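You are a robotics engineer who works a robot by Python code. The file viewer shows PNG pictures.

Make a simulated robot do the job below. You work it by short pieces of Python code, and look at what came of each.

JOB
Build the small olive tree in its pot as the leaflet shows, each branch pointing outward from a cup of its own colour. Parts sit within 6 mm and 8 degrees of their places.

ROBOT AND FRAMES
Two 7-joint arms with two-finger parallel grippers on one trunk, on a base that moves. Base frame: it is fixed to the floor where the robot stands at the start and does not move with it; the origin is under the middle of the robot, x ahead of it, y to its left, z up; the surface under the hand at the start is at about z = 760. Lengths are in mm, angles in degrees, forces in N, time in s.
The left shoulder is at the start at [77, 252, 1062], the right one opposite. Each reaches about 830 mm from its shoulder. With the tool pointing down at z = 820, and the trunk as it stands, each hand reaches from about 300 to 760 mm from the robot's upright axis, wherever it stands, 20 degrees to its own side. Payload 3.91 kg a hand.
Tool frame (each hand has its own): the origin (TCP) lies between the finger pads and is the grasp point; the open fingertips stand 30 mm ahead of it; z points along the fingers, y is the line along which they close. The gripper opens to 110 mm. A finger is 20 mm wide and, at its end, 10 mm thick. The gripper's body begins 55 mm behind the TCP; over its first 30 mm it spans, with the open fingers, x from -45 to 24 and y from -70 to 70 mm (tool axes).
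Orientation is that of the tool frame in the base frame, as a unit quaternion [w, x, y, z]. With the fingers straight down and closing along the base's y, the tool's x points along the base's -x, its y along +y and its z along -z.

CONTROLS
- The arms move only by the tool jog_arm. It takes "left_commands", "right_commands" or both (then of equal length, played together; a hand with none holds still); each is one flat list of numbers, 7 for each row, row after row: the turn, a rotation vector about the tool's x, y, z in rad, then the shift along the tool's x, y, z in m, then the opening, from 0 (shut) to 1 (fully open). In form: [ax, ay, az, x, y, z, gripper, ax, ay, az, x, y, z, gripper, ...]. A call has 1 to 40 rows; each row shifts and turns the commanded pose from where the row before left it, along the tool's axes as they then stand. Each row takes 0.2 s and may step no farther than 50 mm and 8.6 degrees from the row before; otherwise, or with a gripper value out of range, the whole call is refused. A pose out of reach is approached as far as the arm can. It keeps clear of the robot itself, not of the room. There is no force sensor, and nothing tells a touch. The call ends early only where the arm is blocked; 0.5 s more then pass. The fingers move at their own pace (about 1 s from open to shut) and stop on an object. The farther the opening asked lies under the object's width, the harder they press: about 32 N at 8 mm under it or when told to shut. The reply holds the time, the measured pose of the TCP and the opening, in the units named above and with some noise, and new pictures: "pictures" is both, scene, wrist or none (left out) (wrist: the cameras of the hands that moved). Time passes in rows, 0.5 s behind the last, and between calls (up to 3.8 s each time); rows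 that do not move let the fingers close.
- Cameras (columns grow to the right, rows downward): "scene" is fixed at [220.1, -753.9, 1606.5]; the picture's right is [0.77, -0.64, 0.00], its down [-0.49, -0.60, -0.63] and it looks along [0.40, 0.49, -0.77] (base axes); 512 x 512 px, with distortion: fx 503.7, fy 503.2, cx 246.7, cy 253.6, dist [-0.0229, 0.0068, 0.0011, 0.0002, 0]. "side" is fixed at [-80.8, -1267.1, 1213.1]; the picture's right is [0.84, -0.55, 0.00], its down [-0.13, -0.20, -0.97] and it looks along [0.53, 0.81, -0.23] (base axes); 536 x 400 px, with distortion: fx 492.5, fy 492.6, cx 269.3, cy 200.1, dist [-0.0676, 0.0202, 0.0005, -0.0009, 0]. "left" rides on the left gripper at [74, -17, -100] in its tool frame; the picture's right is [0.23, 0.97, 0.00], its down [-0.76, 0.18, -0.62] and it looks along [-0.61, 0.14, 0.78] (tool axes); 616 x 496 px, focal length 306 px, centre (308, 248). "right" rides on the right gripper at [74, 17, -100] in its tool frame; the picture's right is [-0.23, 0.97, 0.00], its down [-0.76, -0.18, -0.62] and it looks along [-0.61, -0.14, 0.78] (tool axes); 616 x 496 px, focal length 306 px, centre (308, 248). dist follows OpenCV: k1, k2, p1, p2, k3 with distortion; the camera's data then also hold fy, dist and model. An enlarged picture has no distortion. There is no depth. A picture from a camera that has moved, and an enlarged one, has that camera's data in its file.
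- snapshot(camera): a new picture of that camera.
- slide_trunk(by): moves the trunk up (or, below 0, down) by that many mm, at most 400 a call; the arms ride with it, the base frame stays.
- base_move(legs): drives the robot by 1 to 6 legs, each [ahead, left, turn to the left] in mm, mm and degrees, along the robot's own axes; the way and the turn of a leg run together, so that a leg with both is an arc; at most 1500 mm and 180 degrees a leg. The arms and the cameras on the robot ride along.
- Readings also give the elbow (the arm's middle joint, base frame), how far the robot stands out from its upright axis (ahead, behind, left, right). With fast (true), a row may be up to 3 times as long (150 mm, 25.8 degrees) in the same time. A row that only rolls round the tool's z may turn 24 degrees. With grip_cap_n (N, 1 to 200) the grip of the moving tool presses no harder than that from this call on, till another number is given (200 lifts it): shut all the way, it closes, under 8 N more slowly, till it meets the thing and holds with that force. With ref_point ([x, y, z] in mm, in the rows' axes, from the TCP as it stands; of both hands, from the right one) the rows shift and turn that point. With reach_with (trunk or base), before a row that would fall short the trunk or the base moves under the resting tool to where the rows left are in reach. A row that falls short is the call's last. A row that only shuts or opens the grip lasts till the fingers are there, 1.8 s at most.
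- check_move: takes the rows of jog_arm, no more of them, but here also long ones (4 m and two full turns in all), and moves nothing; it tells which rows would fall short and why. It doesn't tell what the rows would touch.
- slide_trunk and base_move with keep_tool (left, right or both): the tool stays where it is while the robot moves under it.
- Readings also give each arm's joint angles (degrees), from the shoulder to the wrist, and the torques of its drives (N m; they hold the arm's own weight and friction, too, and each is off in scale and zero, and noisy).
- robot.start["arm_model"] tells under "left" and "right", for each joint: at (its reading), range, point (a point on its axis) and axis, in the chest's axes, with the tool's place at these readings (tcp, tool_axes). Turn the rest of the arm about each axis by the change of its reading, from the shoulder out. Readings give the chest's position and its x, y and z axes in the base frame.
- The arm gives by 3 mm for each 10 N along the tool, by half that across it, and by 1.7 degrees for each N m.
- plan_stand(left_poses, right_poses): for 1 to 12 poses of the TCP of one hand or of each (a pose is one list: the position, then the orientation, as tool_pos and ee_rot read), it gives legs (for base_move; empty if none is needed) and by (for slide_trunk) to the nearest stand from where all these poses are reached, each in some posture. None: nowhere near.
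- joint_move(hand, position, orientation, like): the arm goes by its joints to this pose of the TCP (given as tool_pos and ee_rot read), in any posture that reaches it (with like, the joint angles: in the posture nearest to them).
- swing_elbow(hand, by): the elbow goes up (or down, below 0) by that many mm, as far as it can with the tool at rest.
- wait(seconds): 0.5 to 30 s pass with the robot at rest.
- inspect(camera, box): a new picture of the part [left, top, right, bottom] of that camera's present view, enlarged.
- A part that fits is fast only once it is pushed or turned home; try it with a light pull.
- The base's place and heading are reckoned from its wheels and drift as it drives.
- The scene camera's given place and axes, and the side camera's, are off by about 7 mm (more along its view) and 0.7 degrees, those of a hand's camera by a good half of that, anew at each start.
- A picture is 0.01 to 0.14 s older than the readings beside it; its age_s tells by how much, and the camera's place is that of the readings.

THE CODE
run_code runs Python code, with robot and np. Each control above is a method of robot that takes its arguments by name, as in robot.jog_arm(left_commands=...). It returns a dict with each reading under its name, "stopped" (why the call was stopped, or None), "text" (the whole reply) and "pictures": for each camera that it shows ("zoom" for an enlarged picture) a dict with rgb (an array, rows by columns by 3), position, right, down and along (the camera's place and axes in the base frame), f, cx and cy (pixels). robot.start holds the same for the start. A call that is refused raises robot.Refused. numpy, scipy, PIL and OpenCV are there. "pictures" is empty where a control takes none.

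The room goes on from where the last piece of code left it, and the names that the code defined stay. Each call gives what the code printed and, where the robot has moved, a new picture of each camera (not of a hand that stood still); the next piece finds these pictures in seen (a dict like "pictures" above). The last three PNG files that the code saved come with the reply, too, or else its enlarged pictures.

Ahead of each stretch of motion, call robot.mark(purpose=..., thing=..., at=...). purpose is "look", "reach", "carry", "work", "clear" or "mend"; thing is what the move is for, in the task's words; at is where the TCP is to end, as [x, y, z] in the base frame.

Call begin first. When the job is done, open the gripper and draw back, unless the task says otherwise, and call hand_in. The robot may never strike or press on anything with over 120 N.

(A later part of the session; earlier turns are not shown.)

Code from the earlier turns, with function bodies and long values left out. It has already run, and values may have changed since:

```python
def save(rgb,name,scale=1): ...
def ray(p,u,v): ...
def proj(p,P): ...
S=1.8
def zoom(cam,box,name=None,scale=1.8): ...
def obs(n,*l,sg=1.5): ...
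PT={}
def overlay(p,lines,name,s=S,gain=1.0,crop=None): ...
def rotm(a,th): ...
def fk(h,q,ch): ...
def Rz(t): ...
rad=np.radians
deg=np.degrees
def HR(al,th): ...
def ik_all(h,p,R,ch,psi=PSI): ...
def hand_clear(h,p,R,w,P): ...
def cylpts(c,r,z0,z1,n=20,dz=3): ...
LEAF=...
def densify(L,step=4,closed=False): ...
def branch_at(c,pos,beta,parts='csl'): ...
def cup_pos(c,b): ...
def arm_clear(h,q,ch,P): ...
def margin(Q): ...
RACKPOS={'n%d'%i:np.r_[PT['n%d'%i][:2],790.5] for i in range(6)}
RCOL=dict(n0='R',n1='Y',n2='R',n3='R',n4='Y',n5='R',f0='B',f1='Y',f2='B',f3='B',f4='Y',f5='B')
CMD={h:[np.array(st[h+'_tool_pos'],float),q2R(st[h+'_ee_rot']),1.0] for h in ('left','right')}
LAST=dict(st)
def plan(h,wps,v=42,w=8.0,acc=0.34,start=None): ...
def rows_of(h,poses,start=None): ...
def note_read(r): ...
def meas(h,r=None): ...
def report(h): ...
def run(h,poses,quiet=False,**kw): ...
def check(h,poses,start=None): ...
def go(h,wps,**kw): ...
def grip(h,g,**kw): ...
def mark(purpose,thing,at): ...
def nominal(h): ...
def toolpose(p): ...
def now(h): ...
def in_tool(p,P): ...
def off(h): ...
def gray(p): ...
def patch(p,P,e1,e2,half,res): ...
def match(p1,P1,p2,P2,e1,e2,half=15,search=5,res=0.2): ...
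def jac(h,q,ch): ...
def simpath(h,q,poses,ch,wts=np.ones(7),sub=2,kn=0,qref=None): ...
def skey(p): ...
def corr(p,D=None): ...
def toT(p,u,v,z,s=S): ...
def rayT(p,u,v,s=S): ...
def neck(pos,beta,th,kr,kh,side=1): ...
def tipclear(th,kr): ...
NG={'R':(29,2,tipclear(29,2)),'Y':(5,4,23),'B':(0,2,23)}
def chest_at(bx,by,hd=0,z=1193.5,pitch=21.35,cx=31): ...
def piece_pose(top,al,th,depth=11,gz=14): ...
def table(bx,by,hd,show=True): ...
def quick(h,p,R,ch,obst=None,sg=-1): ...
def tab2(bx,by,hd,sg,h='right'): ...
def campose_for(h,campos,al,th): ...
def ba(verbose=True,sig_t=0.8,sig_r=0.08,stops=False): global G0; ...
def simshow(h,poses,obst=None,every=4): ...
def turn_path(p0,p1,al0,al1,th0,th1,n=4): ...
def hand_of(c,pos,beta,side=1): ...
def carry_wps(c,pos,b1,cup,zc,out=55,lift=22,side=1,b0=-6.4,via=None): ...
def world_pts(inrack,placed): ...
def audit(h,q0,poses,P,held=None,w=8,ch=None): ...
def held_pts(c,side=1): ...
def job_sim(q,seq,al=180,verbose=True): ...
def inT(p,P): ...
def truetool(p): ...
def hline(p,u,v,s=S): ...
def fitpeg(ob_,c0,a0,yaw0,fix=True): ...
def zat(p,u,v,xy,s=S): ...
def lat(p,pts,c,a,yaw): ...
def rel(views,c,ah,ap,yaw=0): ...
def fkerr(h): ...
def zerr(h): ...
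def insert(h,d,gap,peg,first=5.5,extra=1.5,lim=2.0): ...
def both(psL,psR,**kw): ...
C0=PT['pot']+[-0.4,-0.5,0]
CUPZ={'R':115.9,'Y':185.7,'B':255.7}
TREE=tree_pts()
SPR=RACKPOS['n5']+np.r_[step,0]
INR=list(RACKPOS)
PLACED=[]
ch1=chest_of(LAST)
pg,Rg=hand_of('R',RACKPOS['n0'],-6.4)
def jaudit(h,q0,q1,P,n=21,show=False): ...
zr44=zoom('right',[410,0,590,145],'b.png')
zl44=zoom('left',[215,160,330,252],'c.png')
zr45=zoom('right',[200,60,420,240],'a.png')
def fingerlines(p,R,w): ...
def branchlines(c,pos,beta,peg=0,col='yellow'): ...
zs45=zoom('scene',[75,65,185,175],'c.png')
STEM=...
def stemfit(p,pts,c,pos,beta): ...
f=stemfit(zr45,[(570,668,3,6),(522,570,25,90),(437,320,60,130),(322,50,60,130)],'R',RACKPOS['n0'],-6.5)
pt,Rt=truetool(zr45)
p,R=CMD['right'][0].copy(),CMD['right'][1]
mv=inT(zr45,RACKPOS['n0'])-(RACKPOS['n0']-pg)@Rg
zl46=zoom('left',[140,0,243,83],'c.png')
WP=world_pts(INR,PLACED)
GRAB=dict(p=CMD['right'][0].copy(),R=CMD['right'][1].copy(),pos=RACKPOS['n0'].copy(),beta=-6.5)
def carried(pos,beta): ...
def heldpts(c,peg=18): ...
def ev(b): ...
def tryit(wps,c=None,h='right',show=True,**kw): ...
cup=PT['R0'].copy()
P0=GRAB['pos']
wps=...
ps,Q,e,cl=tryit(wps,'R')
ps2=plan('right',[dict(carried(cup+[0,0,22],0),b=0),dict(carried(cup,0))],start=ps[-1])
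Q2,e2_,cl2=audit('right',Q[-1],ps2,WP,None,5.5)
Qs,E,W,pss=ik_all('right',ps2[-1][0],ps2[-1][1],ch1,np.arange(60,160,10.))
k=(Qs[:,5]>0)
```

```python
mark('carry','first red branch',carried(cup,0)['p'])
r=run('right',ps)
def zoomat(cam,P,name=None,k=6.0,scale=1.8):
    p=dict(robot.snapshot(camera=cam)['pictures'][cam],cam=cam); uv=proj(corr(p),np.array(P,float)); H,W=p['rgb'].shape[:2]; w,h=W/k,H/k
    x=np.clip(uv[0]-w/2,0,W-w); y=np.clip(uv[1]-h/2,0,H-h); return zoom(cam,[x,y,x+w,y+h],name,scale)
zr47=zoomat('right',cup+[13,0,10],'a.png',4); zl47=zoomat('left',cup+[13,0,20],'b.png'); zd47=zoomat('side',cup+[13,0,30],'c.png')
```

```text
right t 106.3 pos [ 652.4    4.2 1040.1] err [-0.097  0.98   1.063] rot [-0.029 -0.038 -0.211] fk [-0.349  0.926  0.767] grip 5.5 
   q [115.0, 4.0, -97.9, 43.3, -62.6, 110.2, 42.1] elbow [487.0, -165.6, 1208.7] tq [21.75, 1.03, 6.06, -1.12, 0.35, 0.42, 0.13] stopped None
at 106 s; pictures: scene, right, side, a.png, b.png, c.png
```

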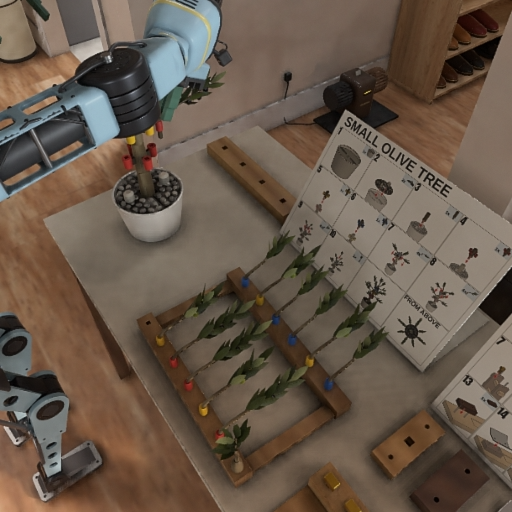

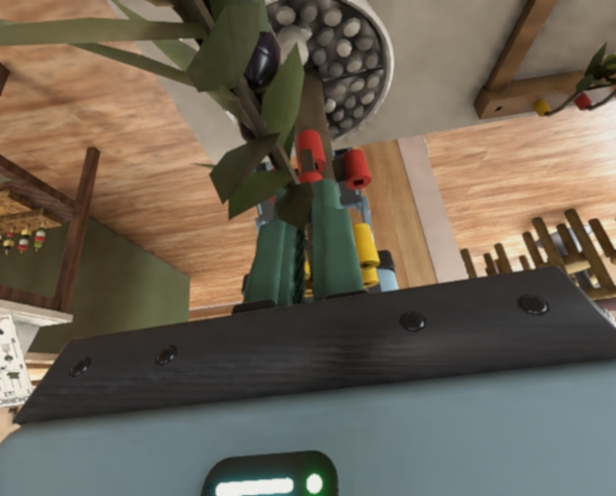

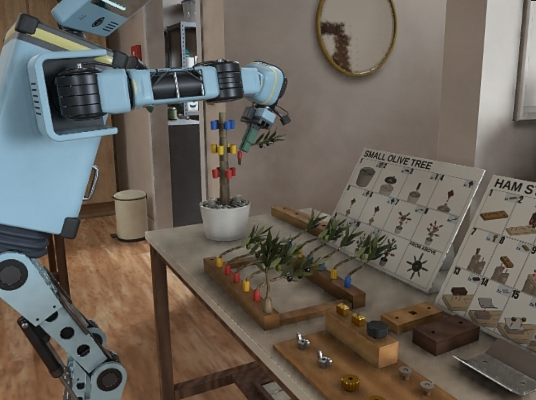

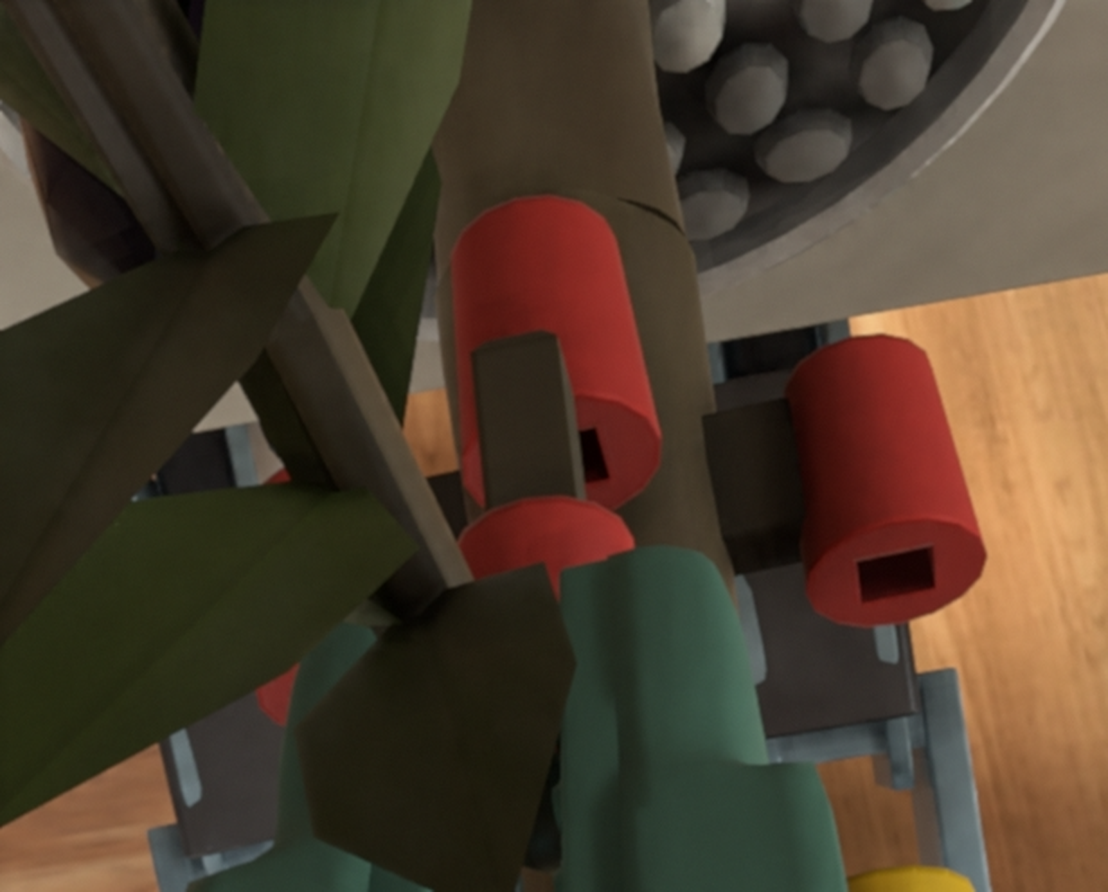

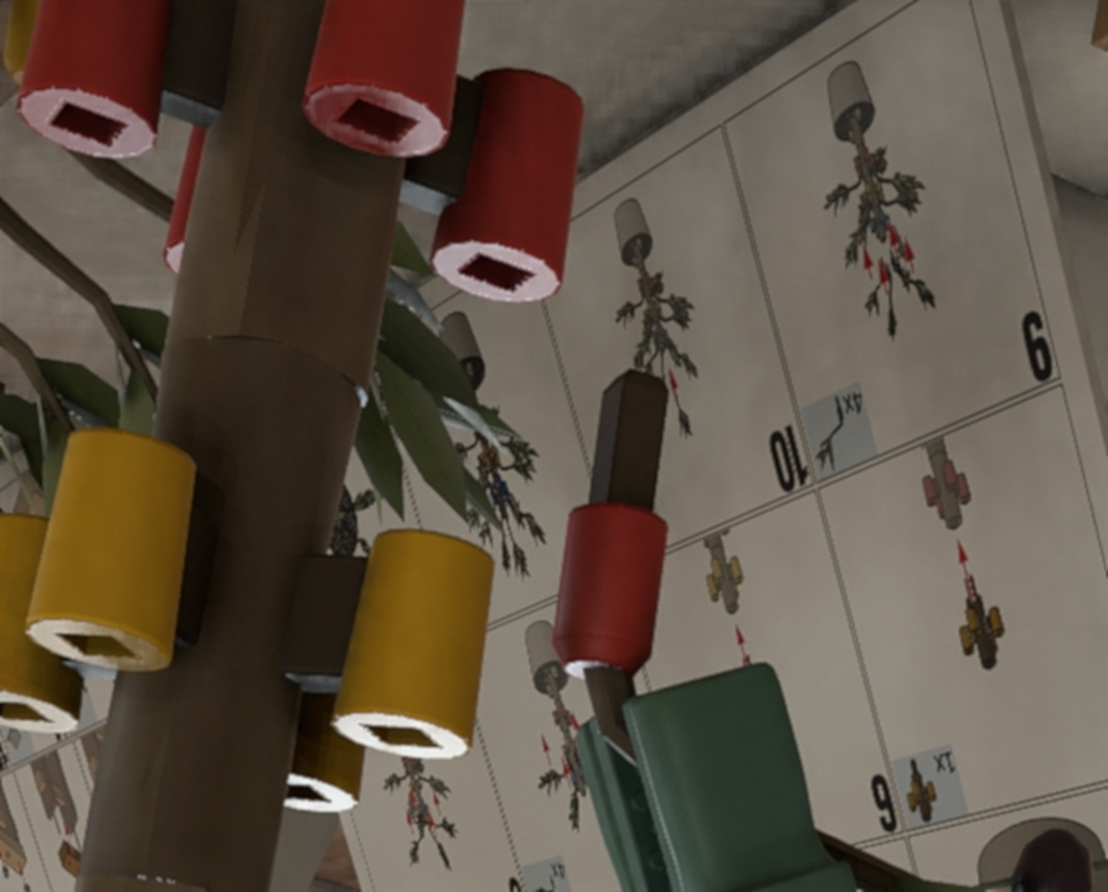

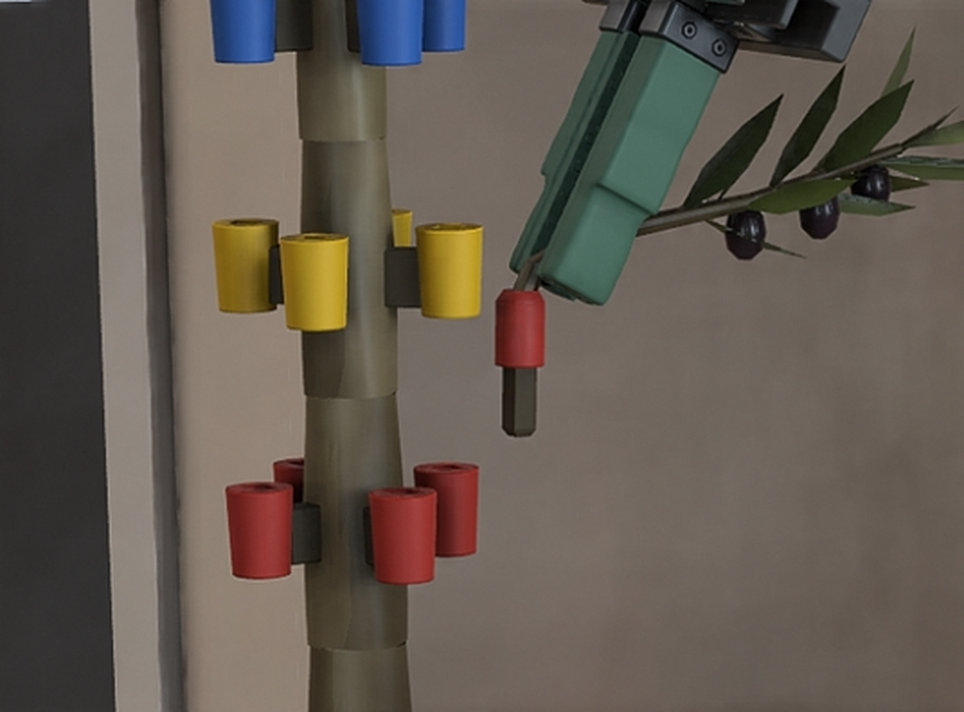

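```python
def ctr(l,r,v): return [((l+r)/2,v,(0,0))]
d=rel([(zr47,[(597,428,(1,-1)),(608,479,(-1,-1))],[(473,355,(1,1)),(580,440,(-1,-1)),(557,338,(1,-1))],1),
       (zl47,[(497,272,(0,0))],ctr(604,665,400),1),
       (zd47,[(447,467,(0,0))],ctr(503,536,420),0.7)],cup,3.55,3.2)
xy=cup[:2]+d
print('tip',zat(zd47,519,435,xy)-zat(zd47,447,467,cup[:2]),'collar bottom',zat(zd47,519.5,366,xy)-zat(zd47,447,467,cup[:2]))
for nm,pc,a,b in (('left',zl47,(634.5,400),(604.5,640)),('side',zd47,(519.5,420),(520,305))):
    n,c1=hline(pc,*a); n2,c2=hline(pc,*b); print(nm,n.round(2),'tilt deg (top toward n)',deg(((c2-n2@xy)-(c1-n@xy))/(zat(pc,*b,xy)-zat(pc,*a,xy))).round(1))
n,c1=hline(zl47,604,400); n,c2=hline(zl47,665,400); print('peg size',abs((c2-hline(zl47,665,400)[0]@xy)-(c1-hline(zl47,604,400)[0]@xy))/np.abs(n).sum())
```

```text
right n [-0.08 -1.  ] hole [-0.54 -0.79] peg [-4.01 -2.43 -2.59]
left n [0.94 0.33] hole [0.47] peg [21.66]
side n [-0.88  0.47] hole [-0.62] peg [-21.02]
peg - hole [22.65  0.36] res [0.24 0.29 0.42]
tip 6.8330158491198745 collar bottom 26.308443412283395
left [0.93 0.38] tilt deg (top toward n) 2.9
side [-0.88  0.48] tilt deg (top toward n) -1.4
peg size 6.29512288529175
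at 106 s; pictures: none, as the robot has not moved
```

```python
def untilt(p,R,pivot,beta,a):
    Rr_=rotm(Rz(rad(beta))[:,1],-rad(a)); return pivot+Rr_@(p-pivot),Rr_@R
p,R=CMD['right'][0].copy(),CMD['right'][1]
tip=np.r_[xy,cup[2]+6.8]
p2,R2=untilt(p,R,tip,0,1.5); p2=p2+[-d[0],-d[1],-3.6]; print(p2-p,deg(np.arccos(-R2[2,2])))
print(hand_clear('right',p2,R2,5.5,TREE[TREE[:,2]>cup[2]+1]))
r=go('right',[dict(p=p2,R=R2)],v=10)
zr48=zoomat('right',cup+[0,0,8],'a.png',6); zl48=zoomat('left',cup+[0,0,20],'b.png'); zd48=zoomat('side',cup+[0,0,50],'c.png')
```

```text
[-24.409  -0.359  -2.893] 27.500002398456743
{'fing': 5.4, 'body': 21.4, 'prot': 4.8, 'flange': 50.1, 'cam': 96.4}
right t 107.6 pos [ 628.7    1.5 1035.5] err [ 0.613 -1.361 -0.645] rot [ 0.114 -0.067 -0.127] fk [-0.083  0.123  0.169] grip 5.5 
   q [115.5, 10.3, -97.1, 57.9, -62.1, 105.6, 49.6] elbow [485.0, -202.8, 1214.4] tq [20.89, 0.57, 6.96, -1.67, 0.42, 0.54, 0.1] stopped None
at 108 s; pictures: scene, right, side, a.png, b.png, c.png
```

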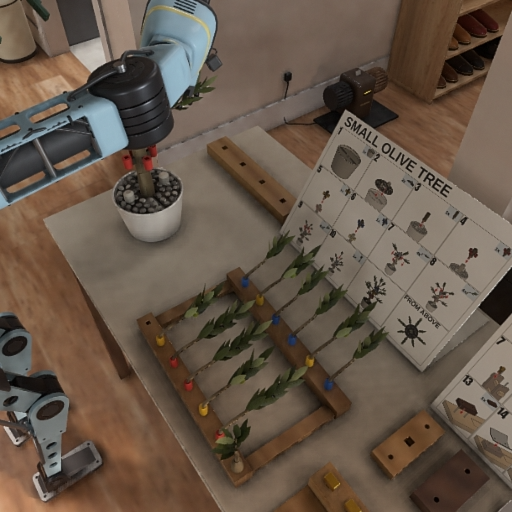

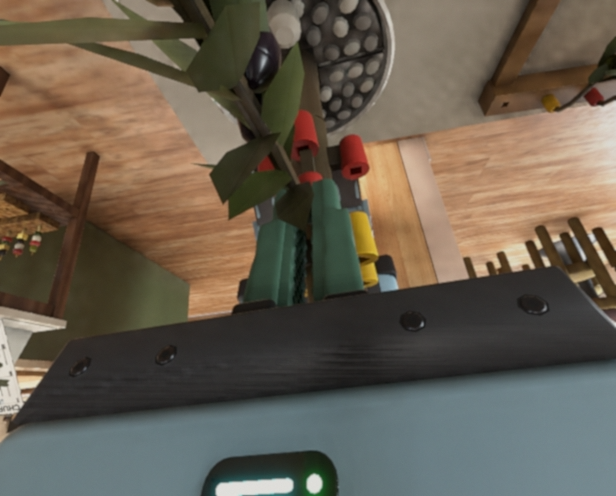

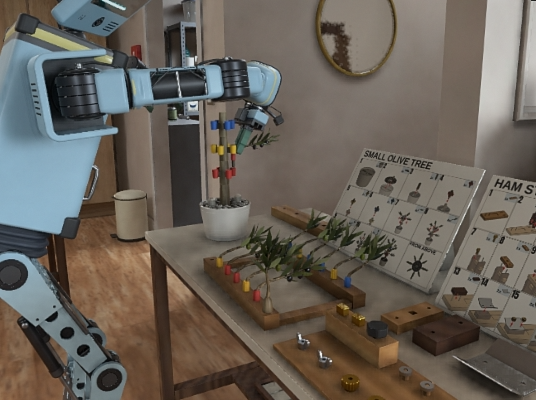

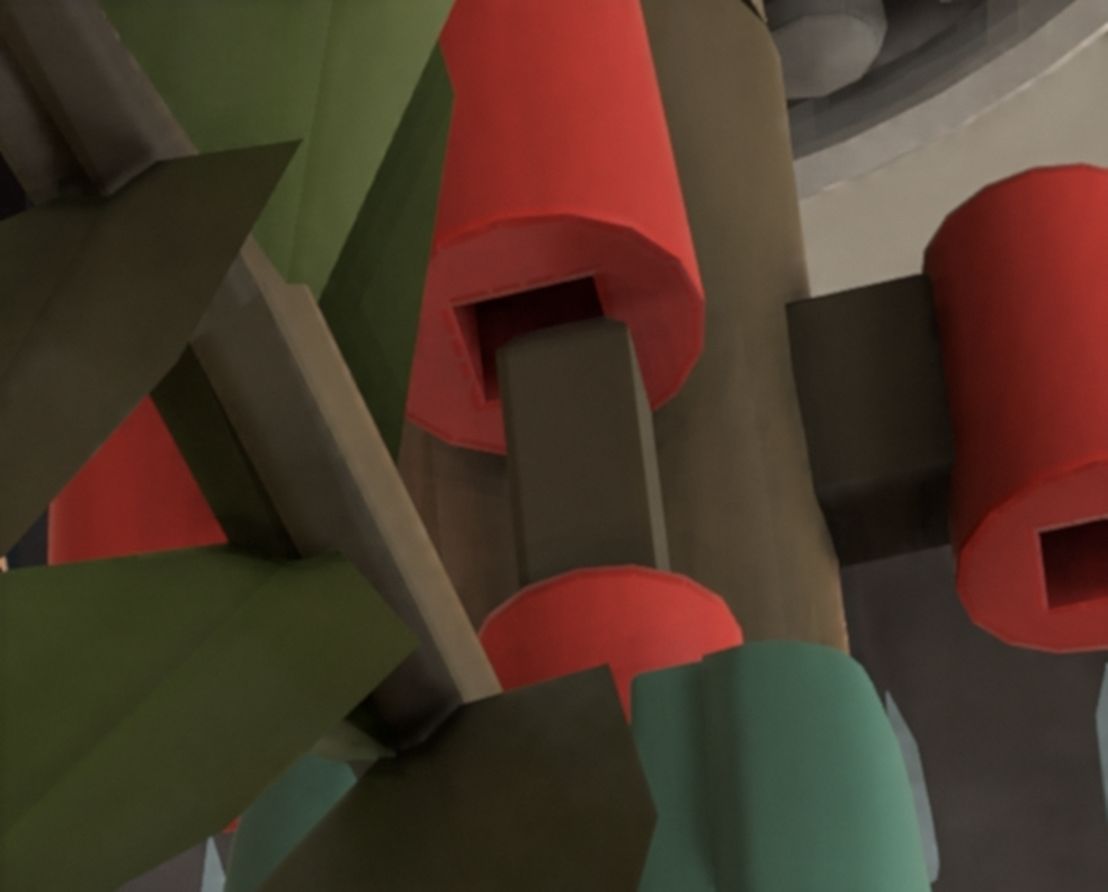

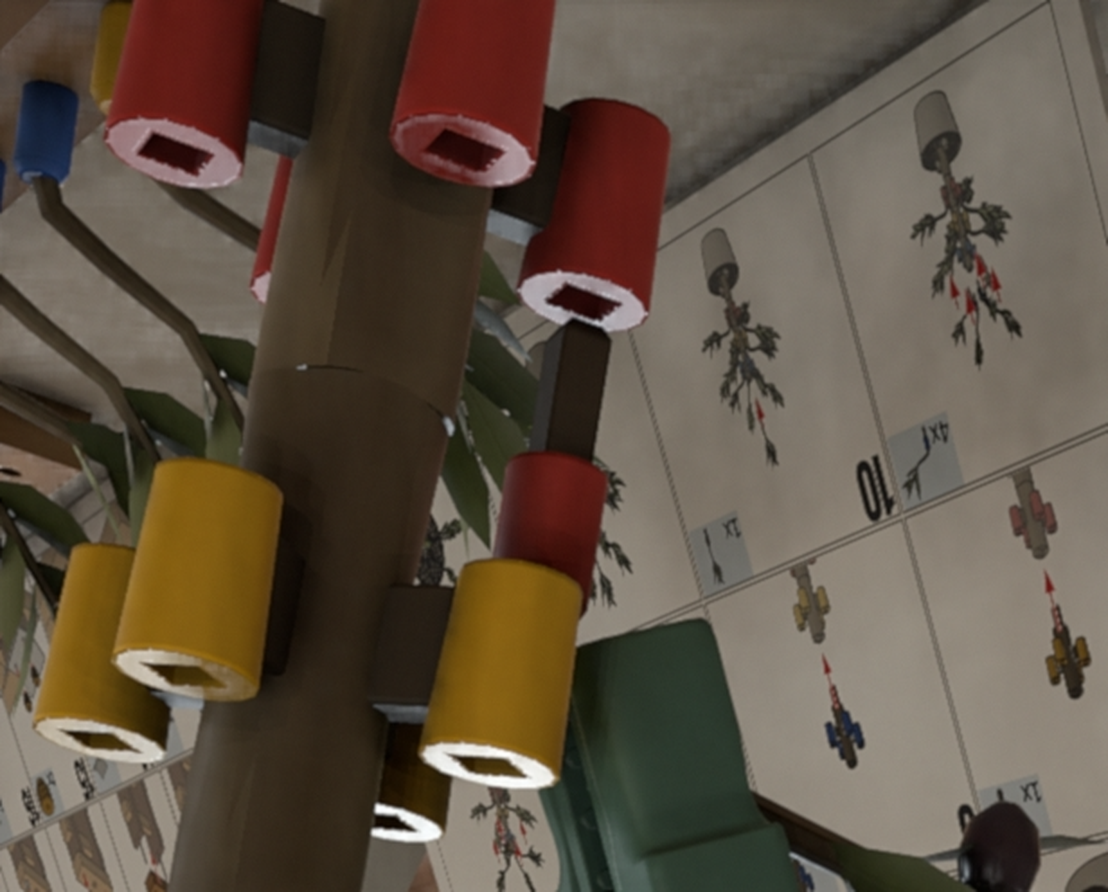

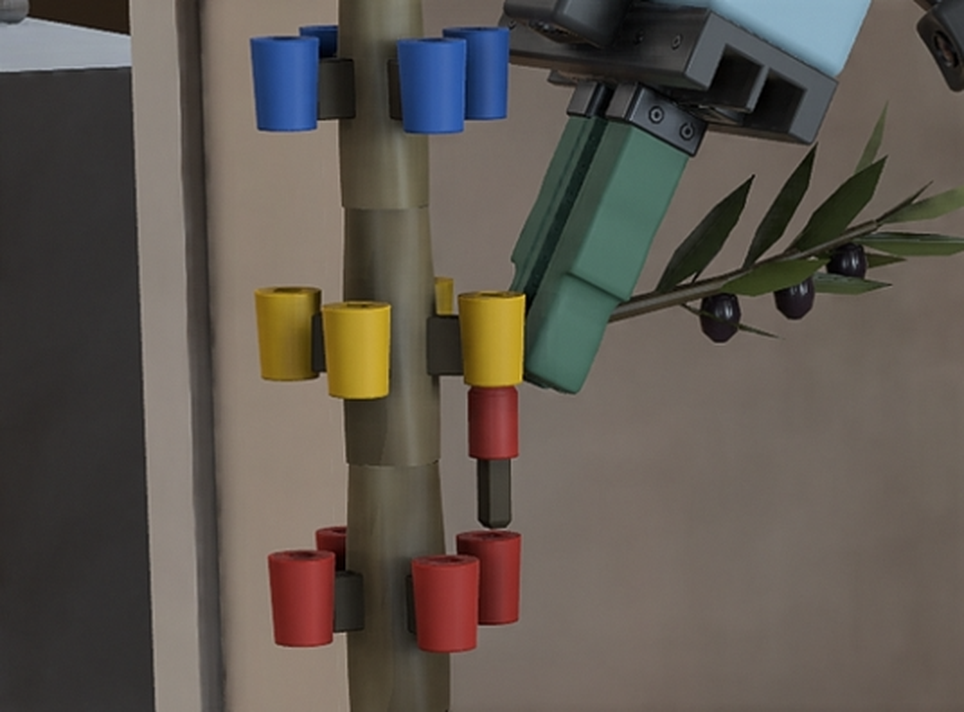

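```python
d=rel([(zr48,[(452,307,(1,1)),(595,275,(1,-1)),(484,403,(-1,1))],[(497,355,(1,1)),(626,326,(1,-1)),(665,530,(-1,-1))],1),
       (zl48,[(584,301,(0,0))],ctr(545,606,350),1),
       (zd48,[(489,535,(0,0))],ctr(478,511,512),0.7)],cup,3.55,3.15)
gap=zat(zd48,493.5,458,cup[:2]+d)-zat(zd48,489,535,cup[:2]); print(gap)
if np.abs(d).max()<2.5: ok=insert('right',d,gap,19.5,first=4.5,extra=0.3,lim=1.6)
zl49=zoomat('left',cup+[0,0,20],'b.png'); zd49=zoomat('side',cup+[0,0,50],'c.png'); zr49=zoomat('right',cup+[0,0,8],'a.png',4)
```

```text
right n [-0.14 -0.99] hole [-0.47  0.12 -0.46] peg [1.13 1.72 1.69]
left n [0.94 0.33] hole [0.49] peg [0.52]
side n [-0.88  0.47] hole [-0.53] peg [-2.21]
peg - hole [ 0.76 -1.95] res [0.04 0.05 0.06]
21.78629649670097
right t 108.7 pos [ 626.7    4.9 1028.9] err [-0.629  0.094 -0.458] rot [-0.109  0.044 -0.073] fk [0.403 0.428 0.34 ] grip 5.5 
   q [114.9, 9.9, -97.3, 57.6, -62.4, 105.2, 49.5] elbow [483.8, -200.9, 1211.3] tq [21.28, 0.47, 7.06, -0.96, 0.33, 0.33, 0.13] stopped None
lag 0.17
right t 110.0 pos [ 627.4    4.9 1013.8] err [ 0.071  0.094 -0.258] rot [-0.109  0.044 -0.073] fk [ 0.195  1.358 -0.485] grip 5.5 
   q [113.5, 9.8, -97.8, 57.6, -63.2, 103.8, 49.1] elbow [486.0, -200.3, 1206.0] tq [21.4, 0.74, 6.89, -0.92, 0.33, 0.4, 0.14] stopped None
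lag at seat -0.39
at 110 s; pictures: scene, right, side, b.png, c.png, a.png
```

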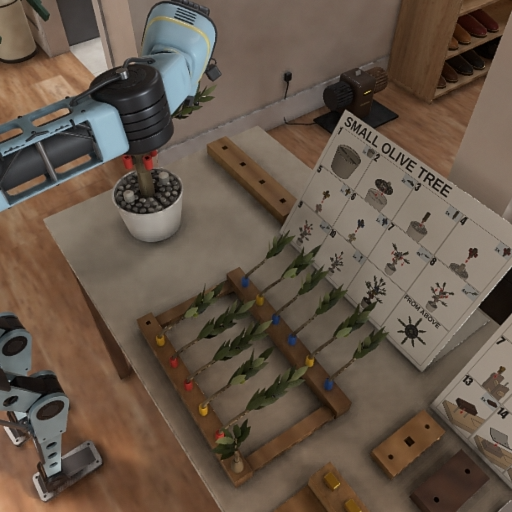

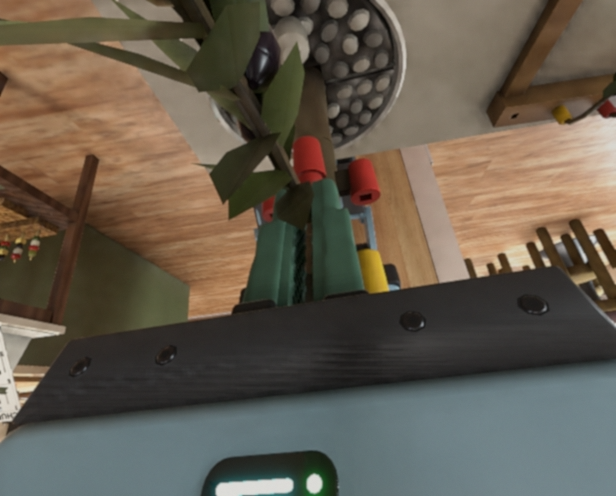

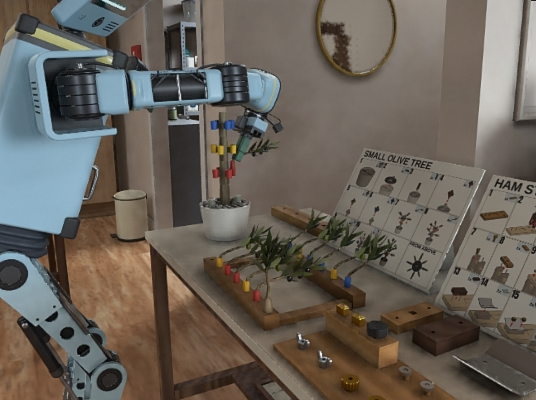

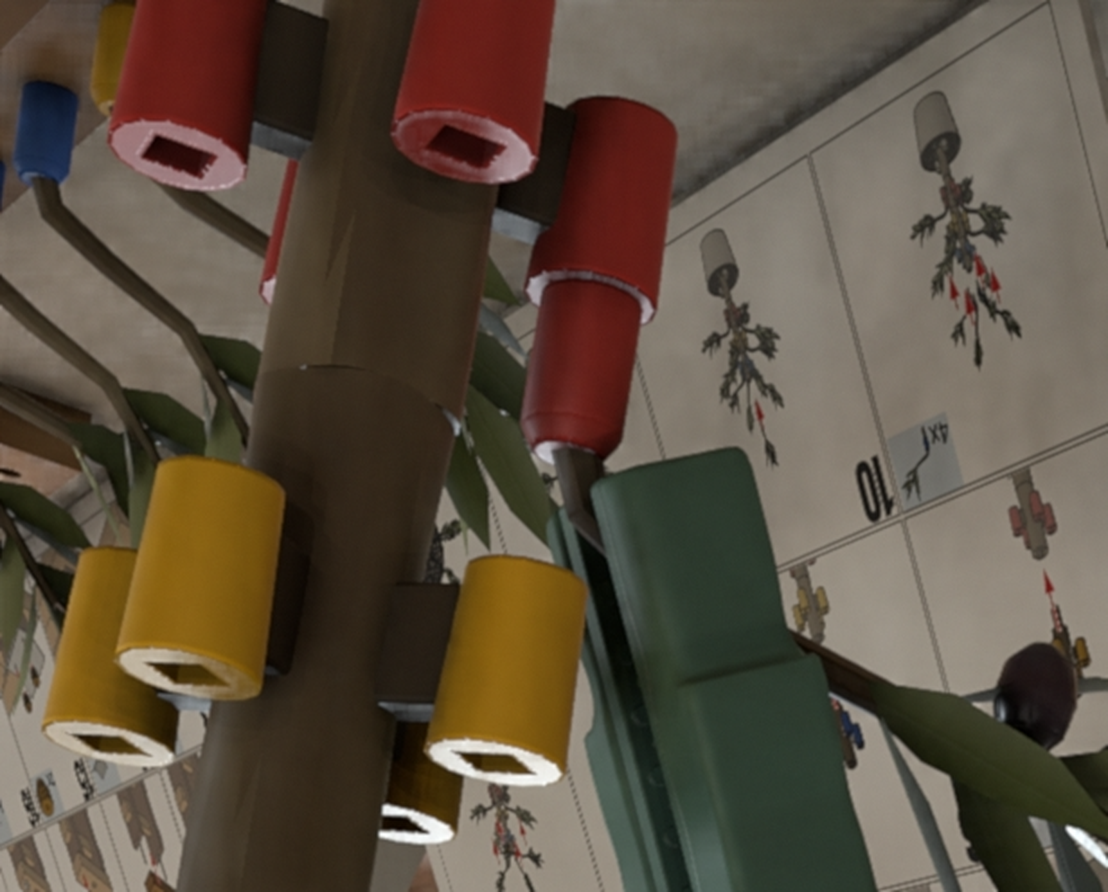

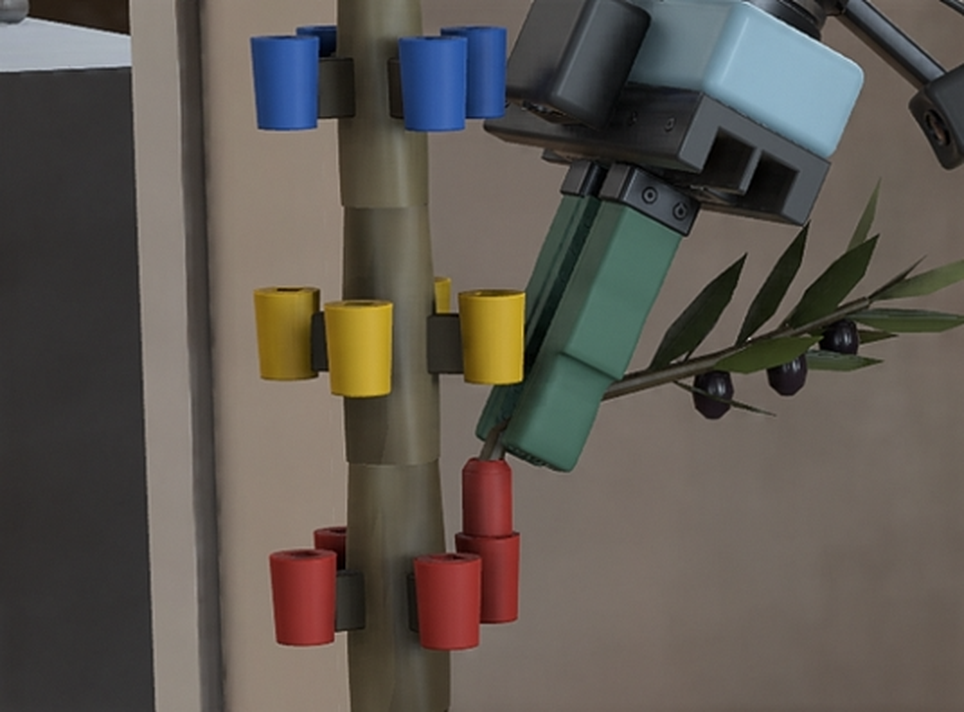

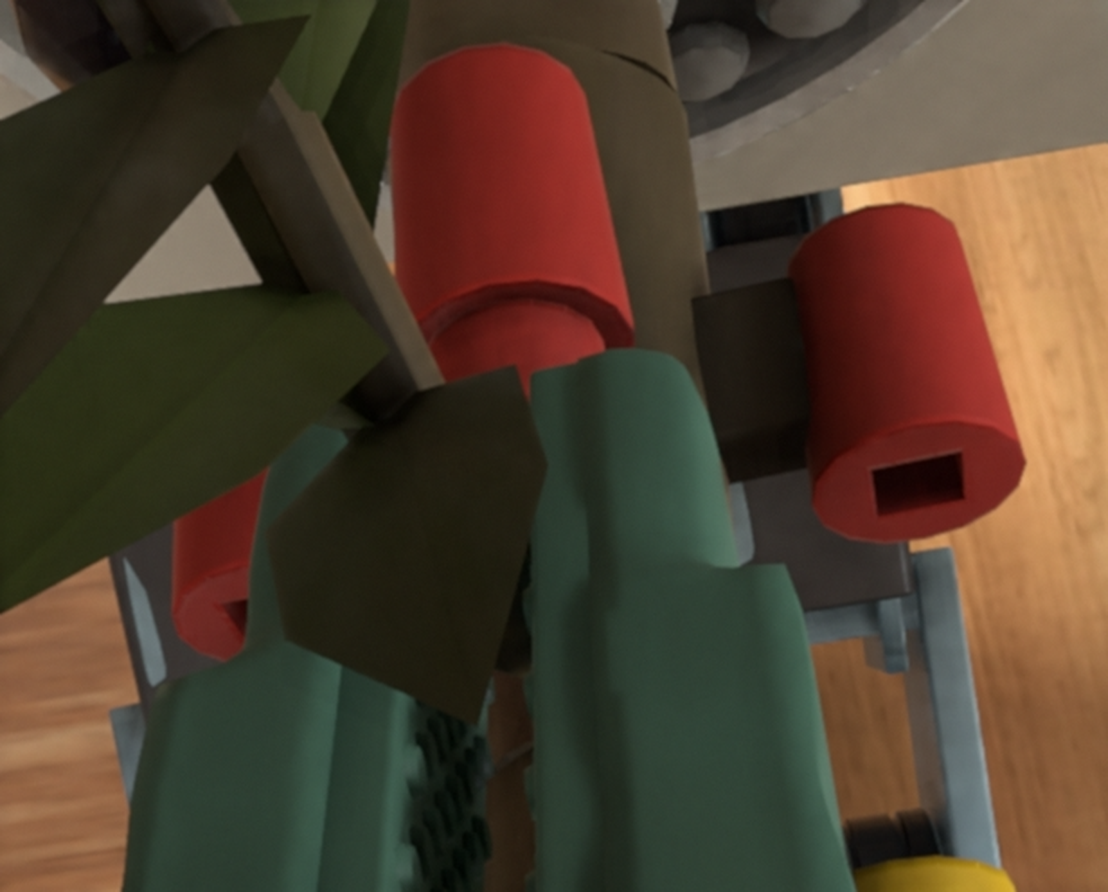

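```python
print(C0,CUPZ,NG,STEM,LEAF,RACKPOS,RCOL,SPR)
print(GRAB)
pr=dict(robot.snapshot(camera='right')['pictures']['right'],cam='right'); save(pr['rgb'],'a.png',1.6)
pl=dict(robot.snapshot(camera='left')['pictures']['left'],cam='left'); save(np.ascontiguousarray(pl['rgb'][::-1,::-1]),'b.png',1.6)
psn=dict(robot.snapshot(camera='scene')['pictures']['scene'],cam='scene'); save(psn['rgb'],'c.png',1.8)
```

```text
[573.203   2.967 849.706] {'R': 115.9, 'Y': 185.7, 'B': 255.7} {'R': (29, 2, np.float64(24.883528921246906)), 'Y': (5, 4, 23), 'B': (0, 2, 23)} {'R': [(0.5, 22), (4, 29), (20, 35), (57, 40), (98, 48), (127, 54)], 'Y': [(0.5, 22), (4.5, 29), (23, 36), (56, 44), (100, 63)], 'B': [(0.5, 22), (4, 29), (51, 50), (72, 71)]} {'R': [(57, 40), (72, 58), (87, 69), (108, 76), (131, 68), (147, 67), (171, 61), (165, 39), (130, 33), (99, 24), (74, 22)], 'Y': [(56, 43), (70, 65), (83, 81), (97, 92), (120, 86), (138, 80), (135, 58), (100, 45), (76, 29)], 'B': [(51, 49), (52, 70), (56, 90), (69, 102), (100, 98), (117, 77), (96, 59)]} {'n0': array([ 412.052, -235.589,  789.7  ]), 'n1': array([ 406.177, -287.165,  789.7  ]), 'n2': array([ 400.301, -338.741,  789.7  ]), 'n3': array([ 394.426, -390.318,  789.7  ]), 'n4': array([ 388.551, -441.894,  789.7  ]), 'n5': array([ 382.675, -493.47 ,  789.7  ]), 'f0': array([ 607.343, -283.62 ,  789.2  ]), 'f1': array([ 601.468, -335.196,  789.2  ]), 'f2': array([ 595.593, -386.773,  789.2  ]), 'f3': array([ 589.717, -438.349,  789.2  ]), 'f4': array([ 583.842, -489.925,  789.2  ]), 'f5': array([ 577.966, -541.501,  789.2  ])} {'n0': 'R', 'n1': 'Y', 'n2': 'R', 'n3': 'R', 'n4': 'Y', 'n5': 'R', 'f0': 'B', 'f1': 'Y', 'f2': 'B', 'f3': 'B', 'f4': 'Y', 'f5': 'B'} [ 376.8   -545.046  789.7  ]
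{'p': array([ 436.448, -238.315,  837.225]), 'R': array([[ 0.869, -0.111, -0.482],
       [-0.097, -0.994,  0.054],
       [-0.485,  0.   , -0.875]]), 'pos': array([ 412.052, -235.589,  789.7  ]), 'beta': -6.5}
at 110 s; pictures: a.png, b.png, c.png
```

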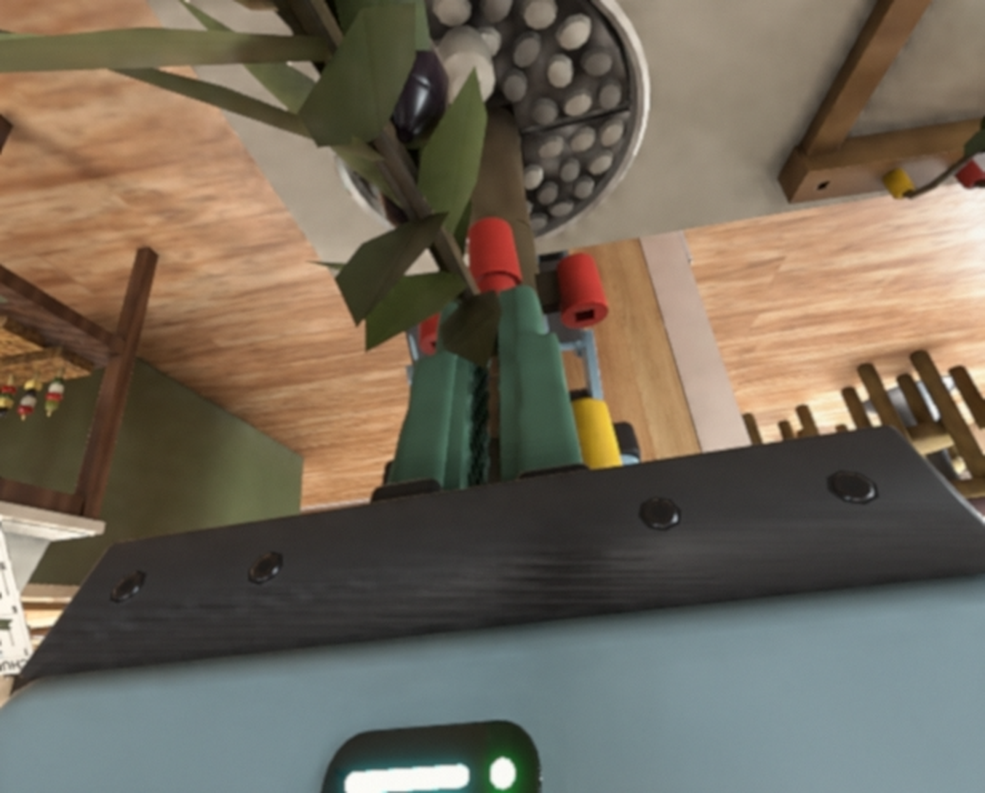

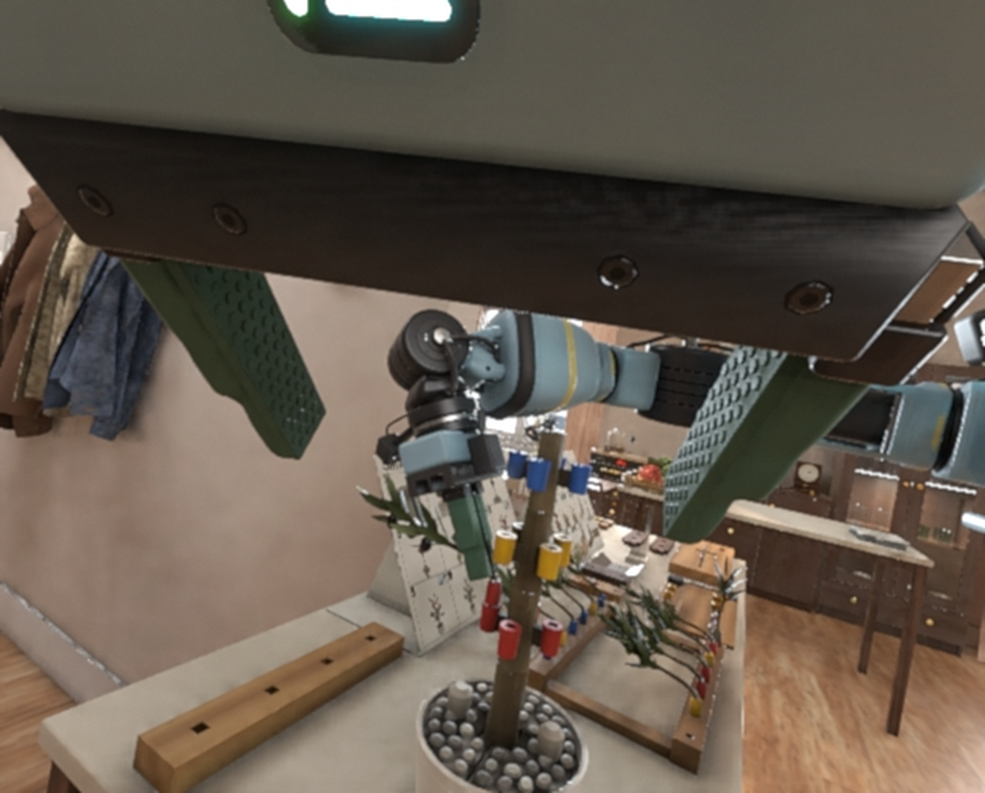

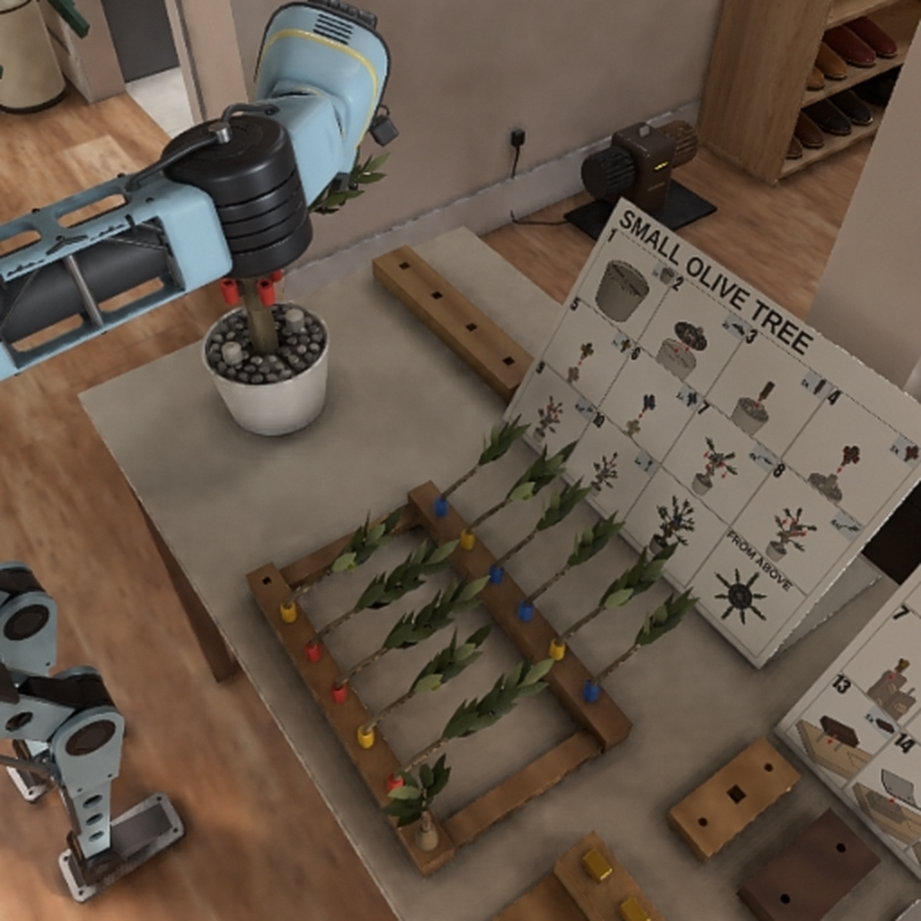

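```python
PLACED.append(('R',0)); WP=world_pts(INR,PLACED)
p0,R0,_=CMD['right']
pg,Rg=hand_of('R',RACKPOS['n2'],-6.4)
pre=pg-Rg[:,2]*30
wps=[dict(p=p0-R0[:,2]*22+[0,0,4],g=0.16,b=12,v=20),
     dict(p=p0+[26,-45,62],R=HR(-1,25),g=0.18,b=30,v=35),
     dict(p=np.array([560,-220,1060.]),R=HR(-4,27),g=0.22,b=80),
     dict(p=pg-Rg[:,2]*95+[0,0,30],R=Rg,b=50),
     dict(p=pre,R=Rg,v=30)]
ps,Q,e,cl=tryit(wps,start=(p0,R0,0.16))
check('right',ps)
print(np.array([p for p,_,_ in ps]).round(0))
```

```text
18 rows; err [0. 0.] end q [ 103.   71. -110.  102.  -81.   88.   35.] elbow [ 285. -480. 1164.] min margin 6.0
[[  4   8  16  29  37  59  71  97 128 127 100  77  56  44  37  28  14  12]
 [ 51  62  81 107 124 127 137 151 162 175 180 171 165 160 143 128 115 108]
 [ 99  99  99  99  99  99  99  99  99  99  99  99  99  99  99  99  99  99]]
every row is in reach
[[ 630.    5. 1020.]
 [ 637.    3. 1036.]
 [ 644.  -14. 1053.]
 [ 648.  -41. 1071.]
 [ 635.  -76. 1073.]
 [ 616. -112. 1070.]
 [ 598. -147. 1066.]
 [ 579. -182. 1061.]
 [ 560. -216. 1050.]
 [ 541. -247. 1033.]
 [ 522. -275. 1012.]
 [ 503. -301.  989.]
 [ 484. -327.  964.]
 [ 470. -340.  939.]
 [ 458. -345.  913.]
 [ 449. -344.  887.]
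 [ 442. -343.  868.]
 [ 440. -343.  862.]]
at 110 s; pictures: scene, side
```

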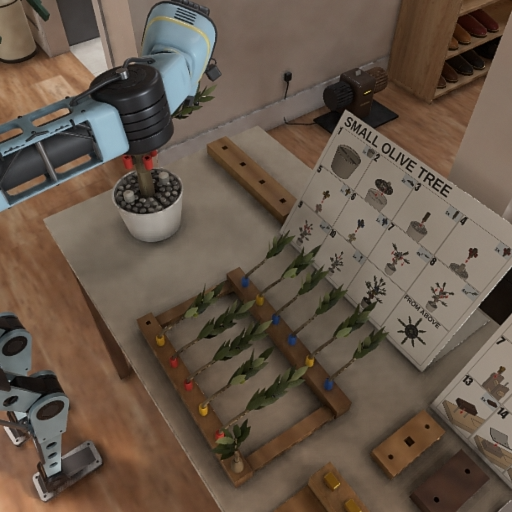

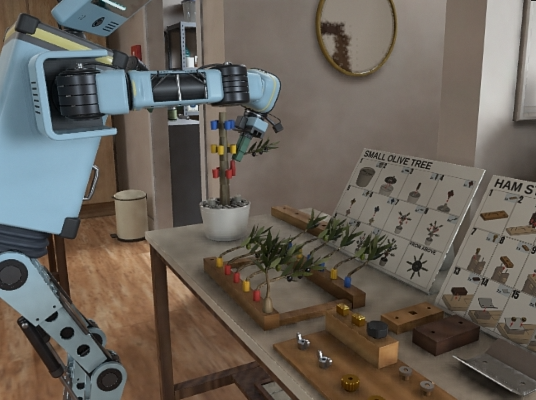

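```python
mark('clear','red branch',ps[3][0])
run('right',[(p0,R0,0.16)],quiet=True)
print(LAST['right_grip_width'])
run('right',ps[:4],quiet=True) if False else None
mark('reach','red branch',pg)
run('right',ps)
pr=dict(robot.snapshot(camera='right')['pictures']['right'],cam='right')
z1=zoomat('right',RACKPOS['n2']+[3,0,22],None,k=3.0)
overlay(z1,branchlines('R',RACKPOS['n2'],-6.4)+fingerlines(pg,Rg,17.6),'a.png',gain=1.3)
z2=zoomat('left',cup_pos('R',0)+[40,0,30],'b.png',k=3.0)
z3=zoomat('side',cup_pos('R',0)+[40,0,40],None,k=4.0)
overlay(z3,branchlines('R',cup_pos('R',0),0),'c.png',gain=1.3)
```

```text
17.8
right t 114.7 pos [ 440.7 -344.   861. ] err [ 0.812 -0.818 -1.213] rot [0.04  0.128 0.113] fk [-0.107 -0.115  0.508] grip 23.9 
   q [105.5, 70.8, -112.6, 101.7, -79.8, 87.0, 34.7] elbow [286.3, -476.2, 1169.1] tq [12.1, 1.21, 7.49, 0.04, 0.26, 0.52, 0.1] stopped None
at 115 s; pictures: scene, right, side, a.png, b.png, c.png
```

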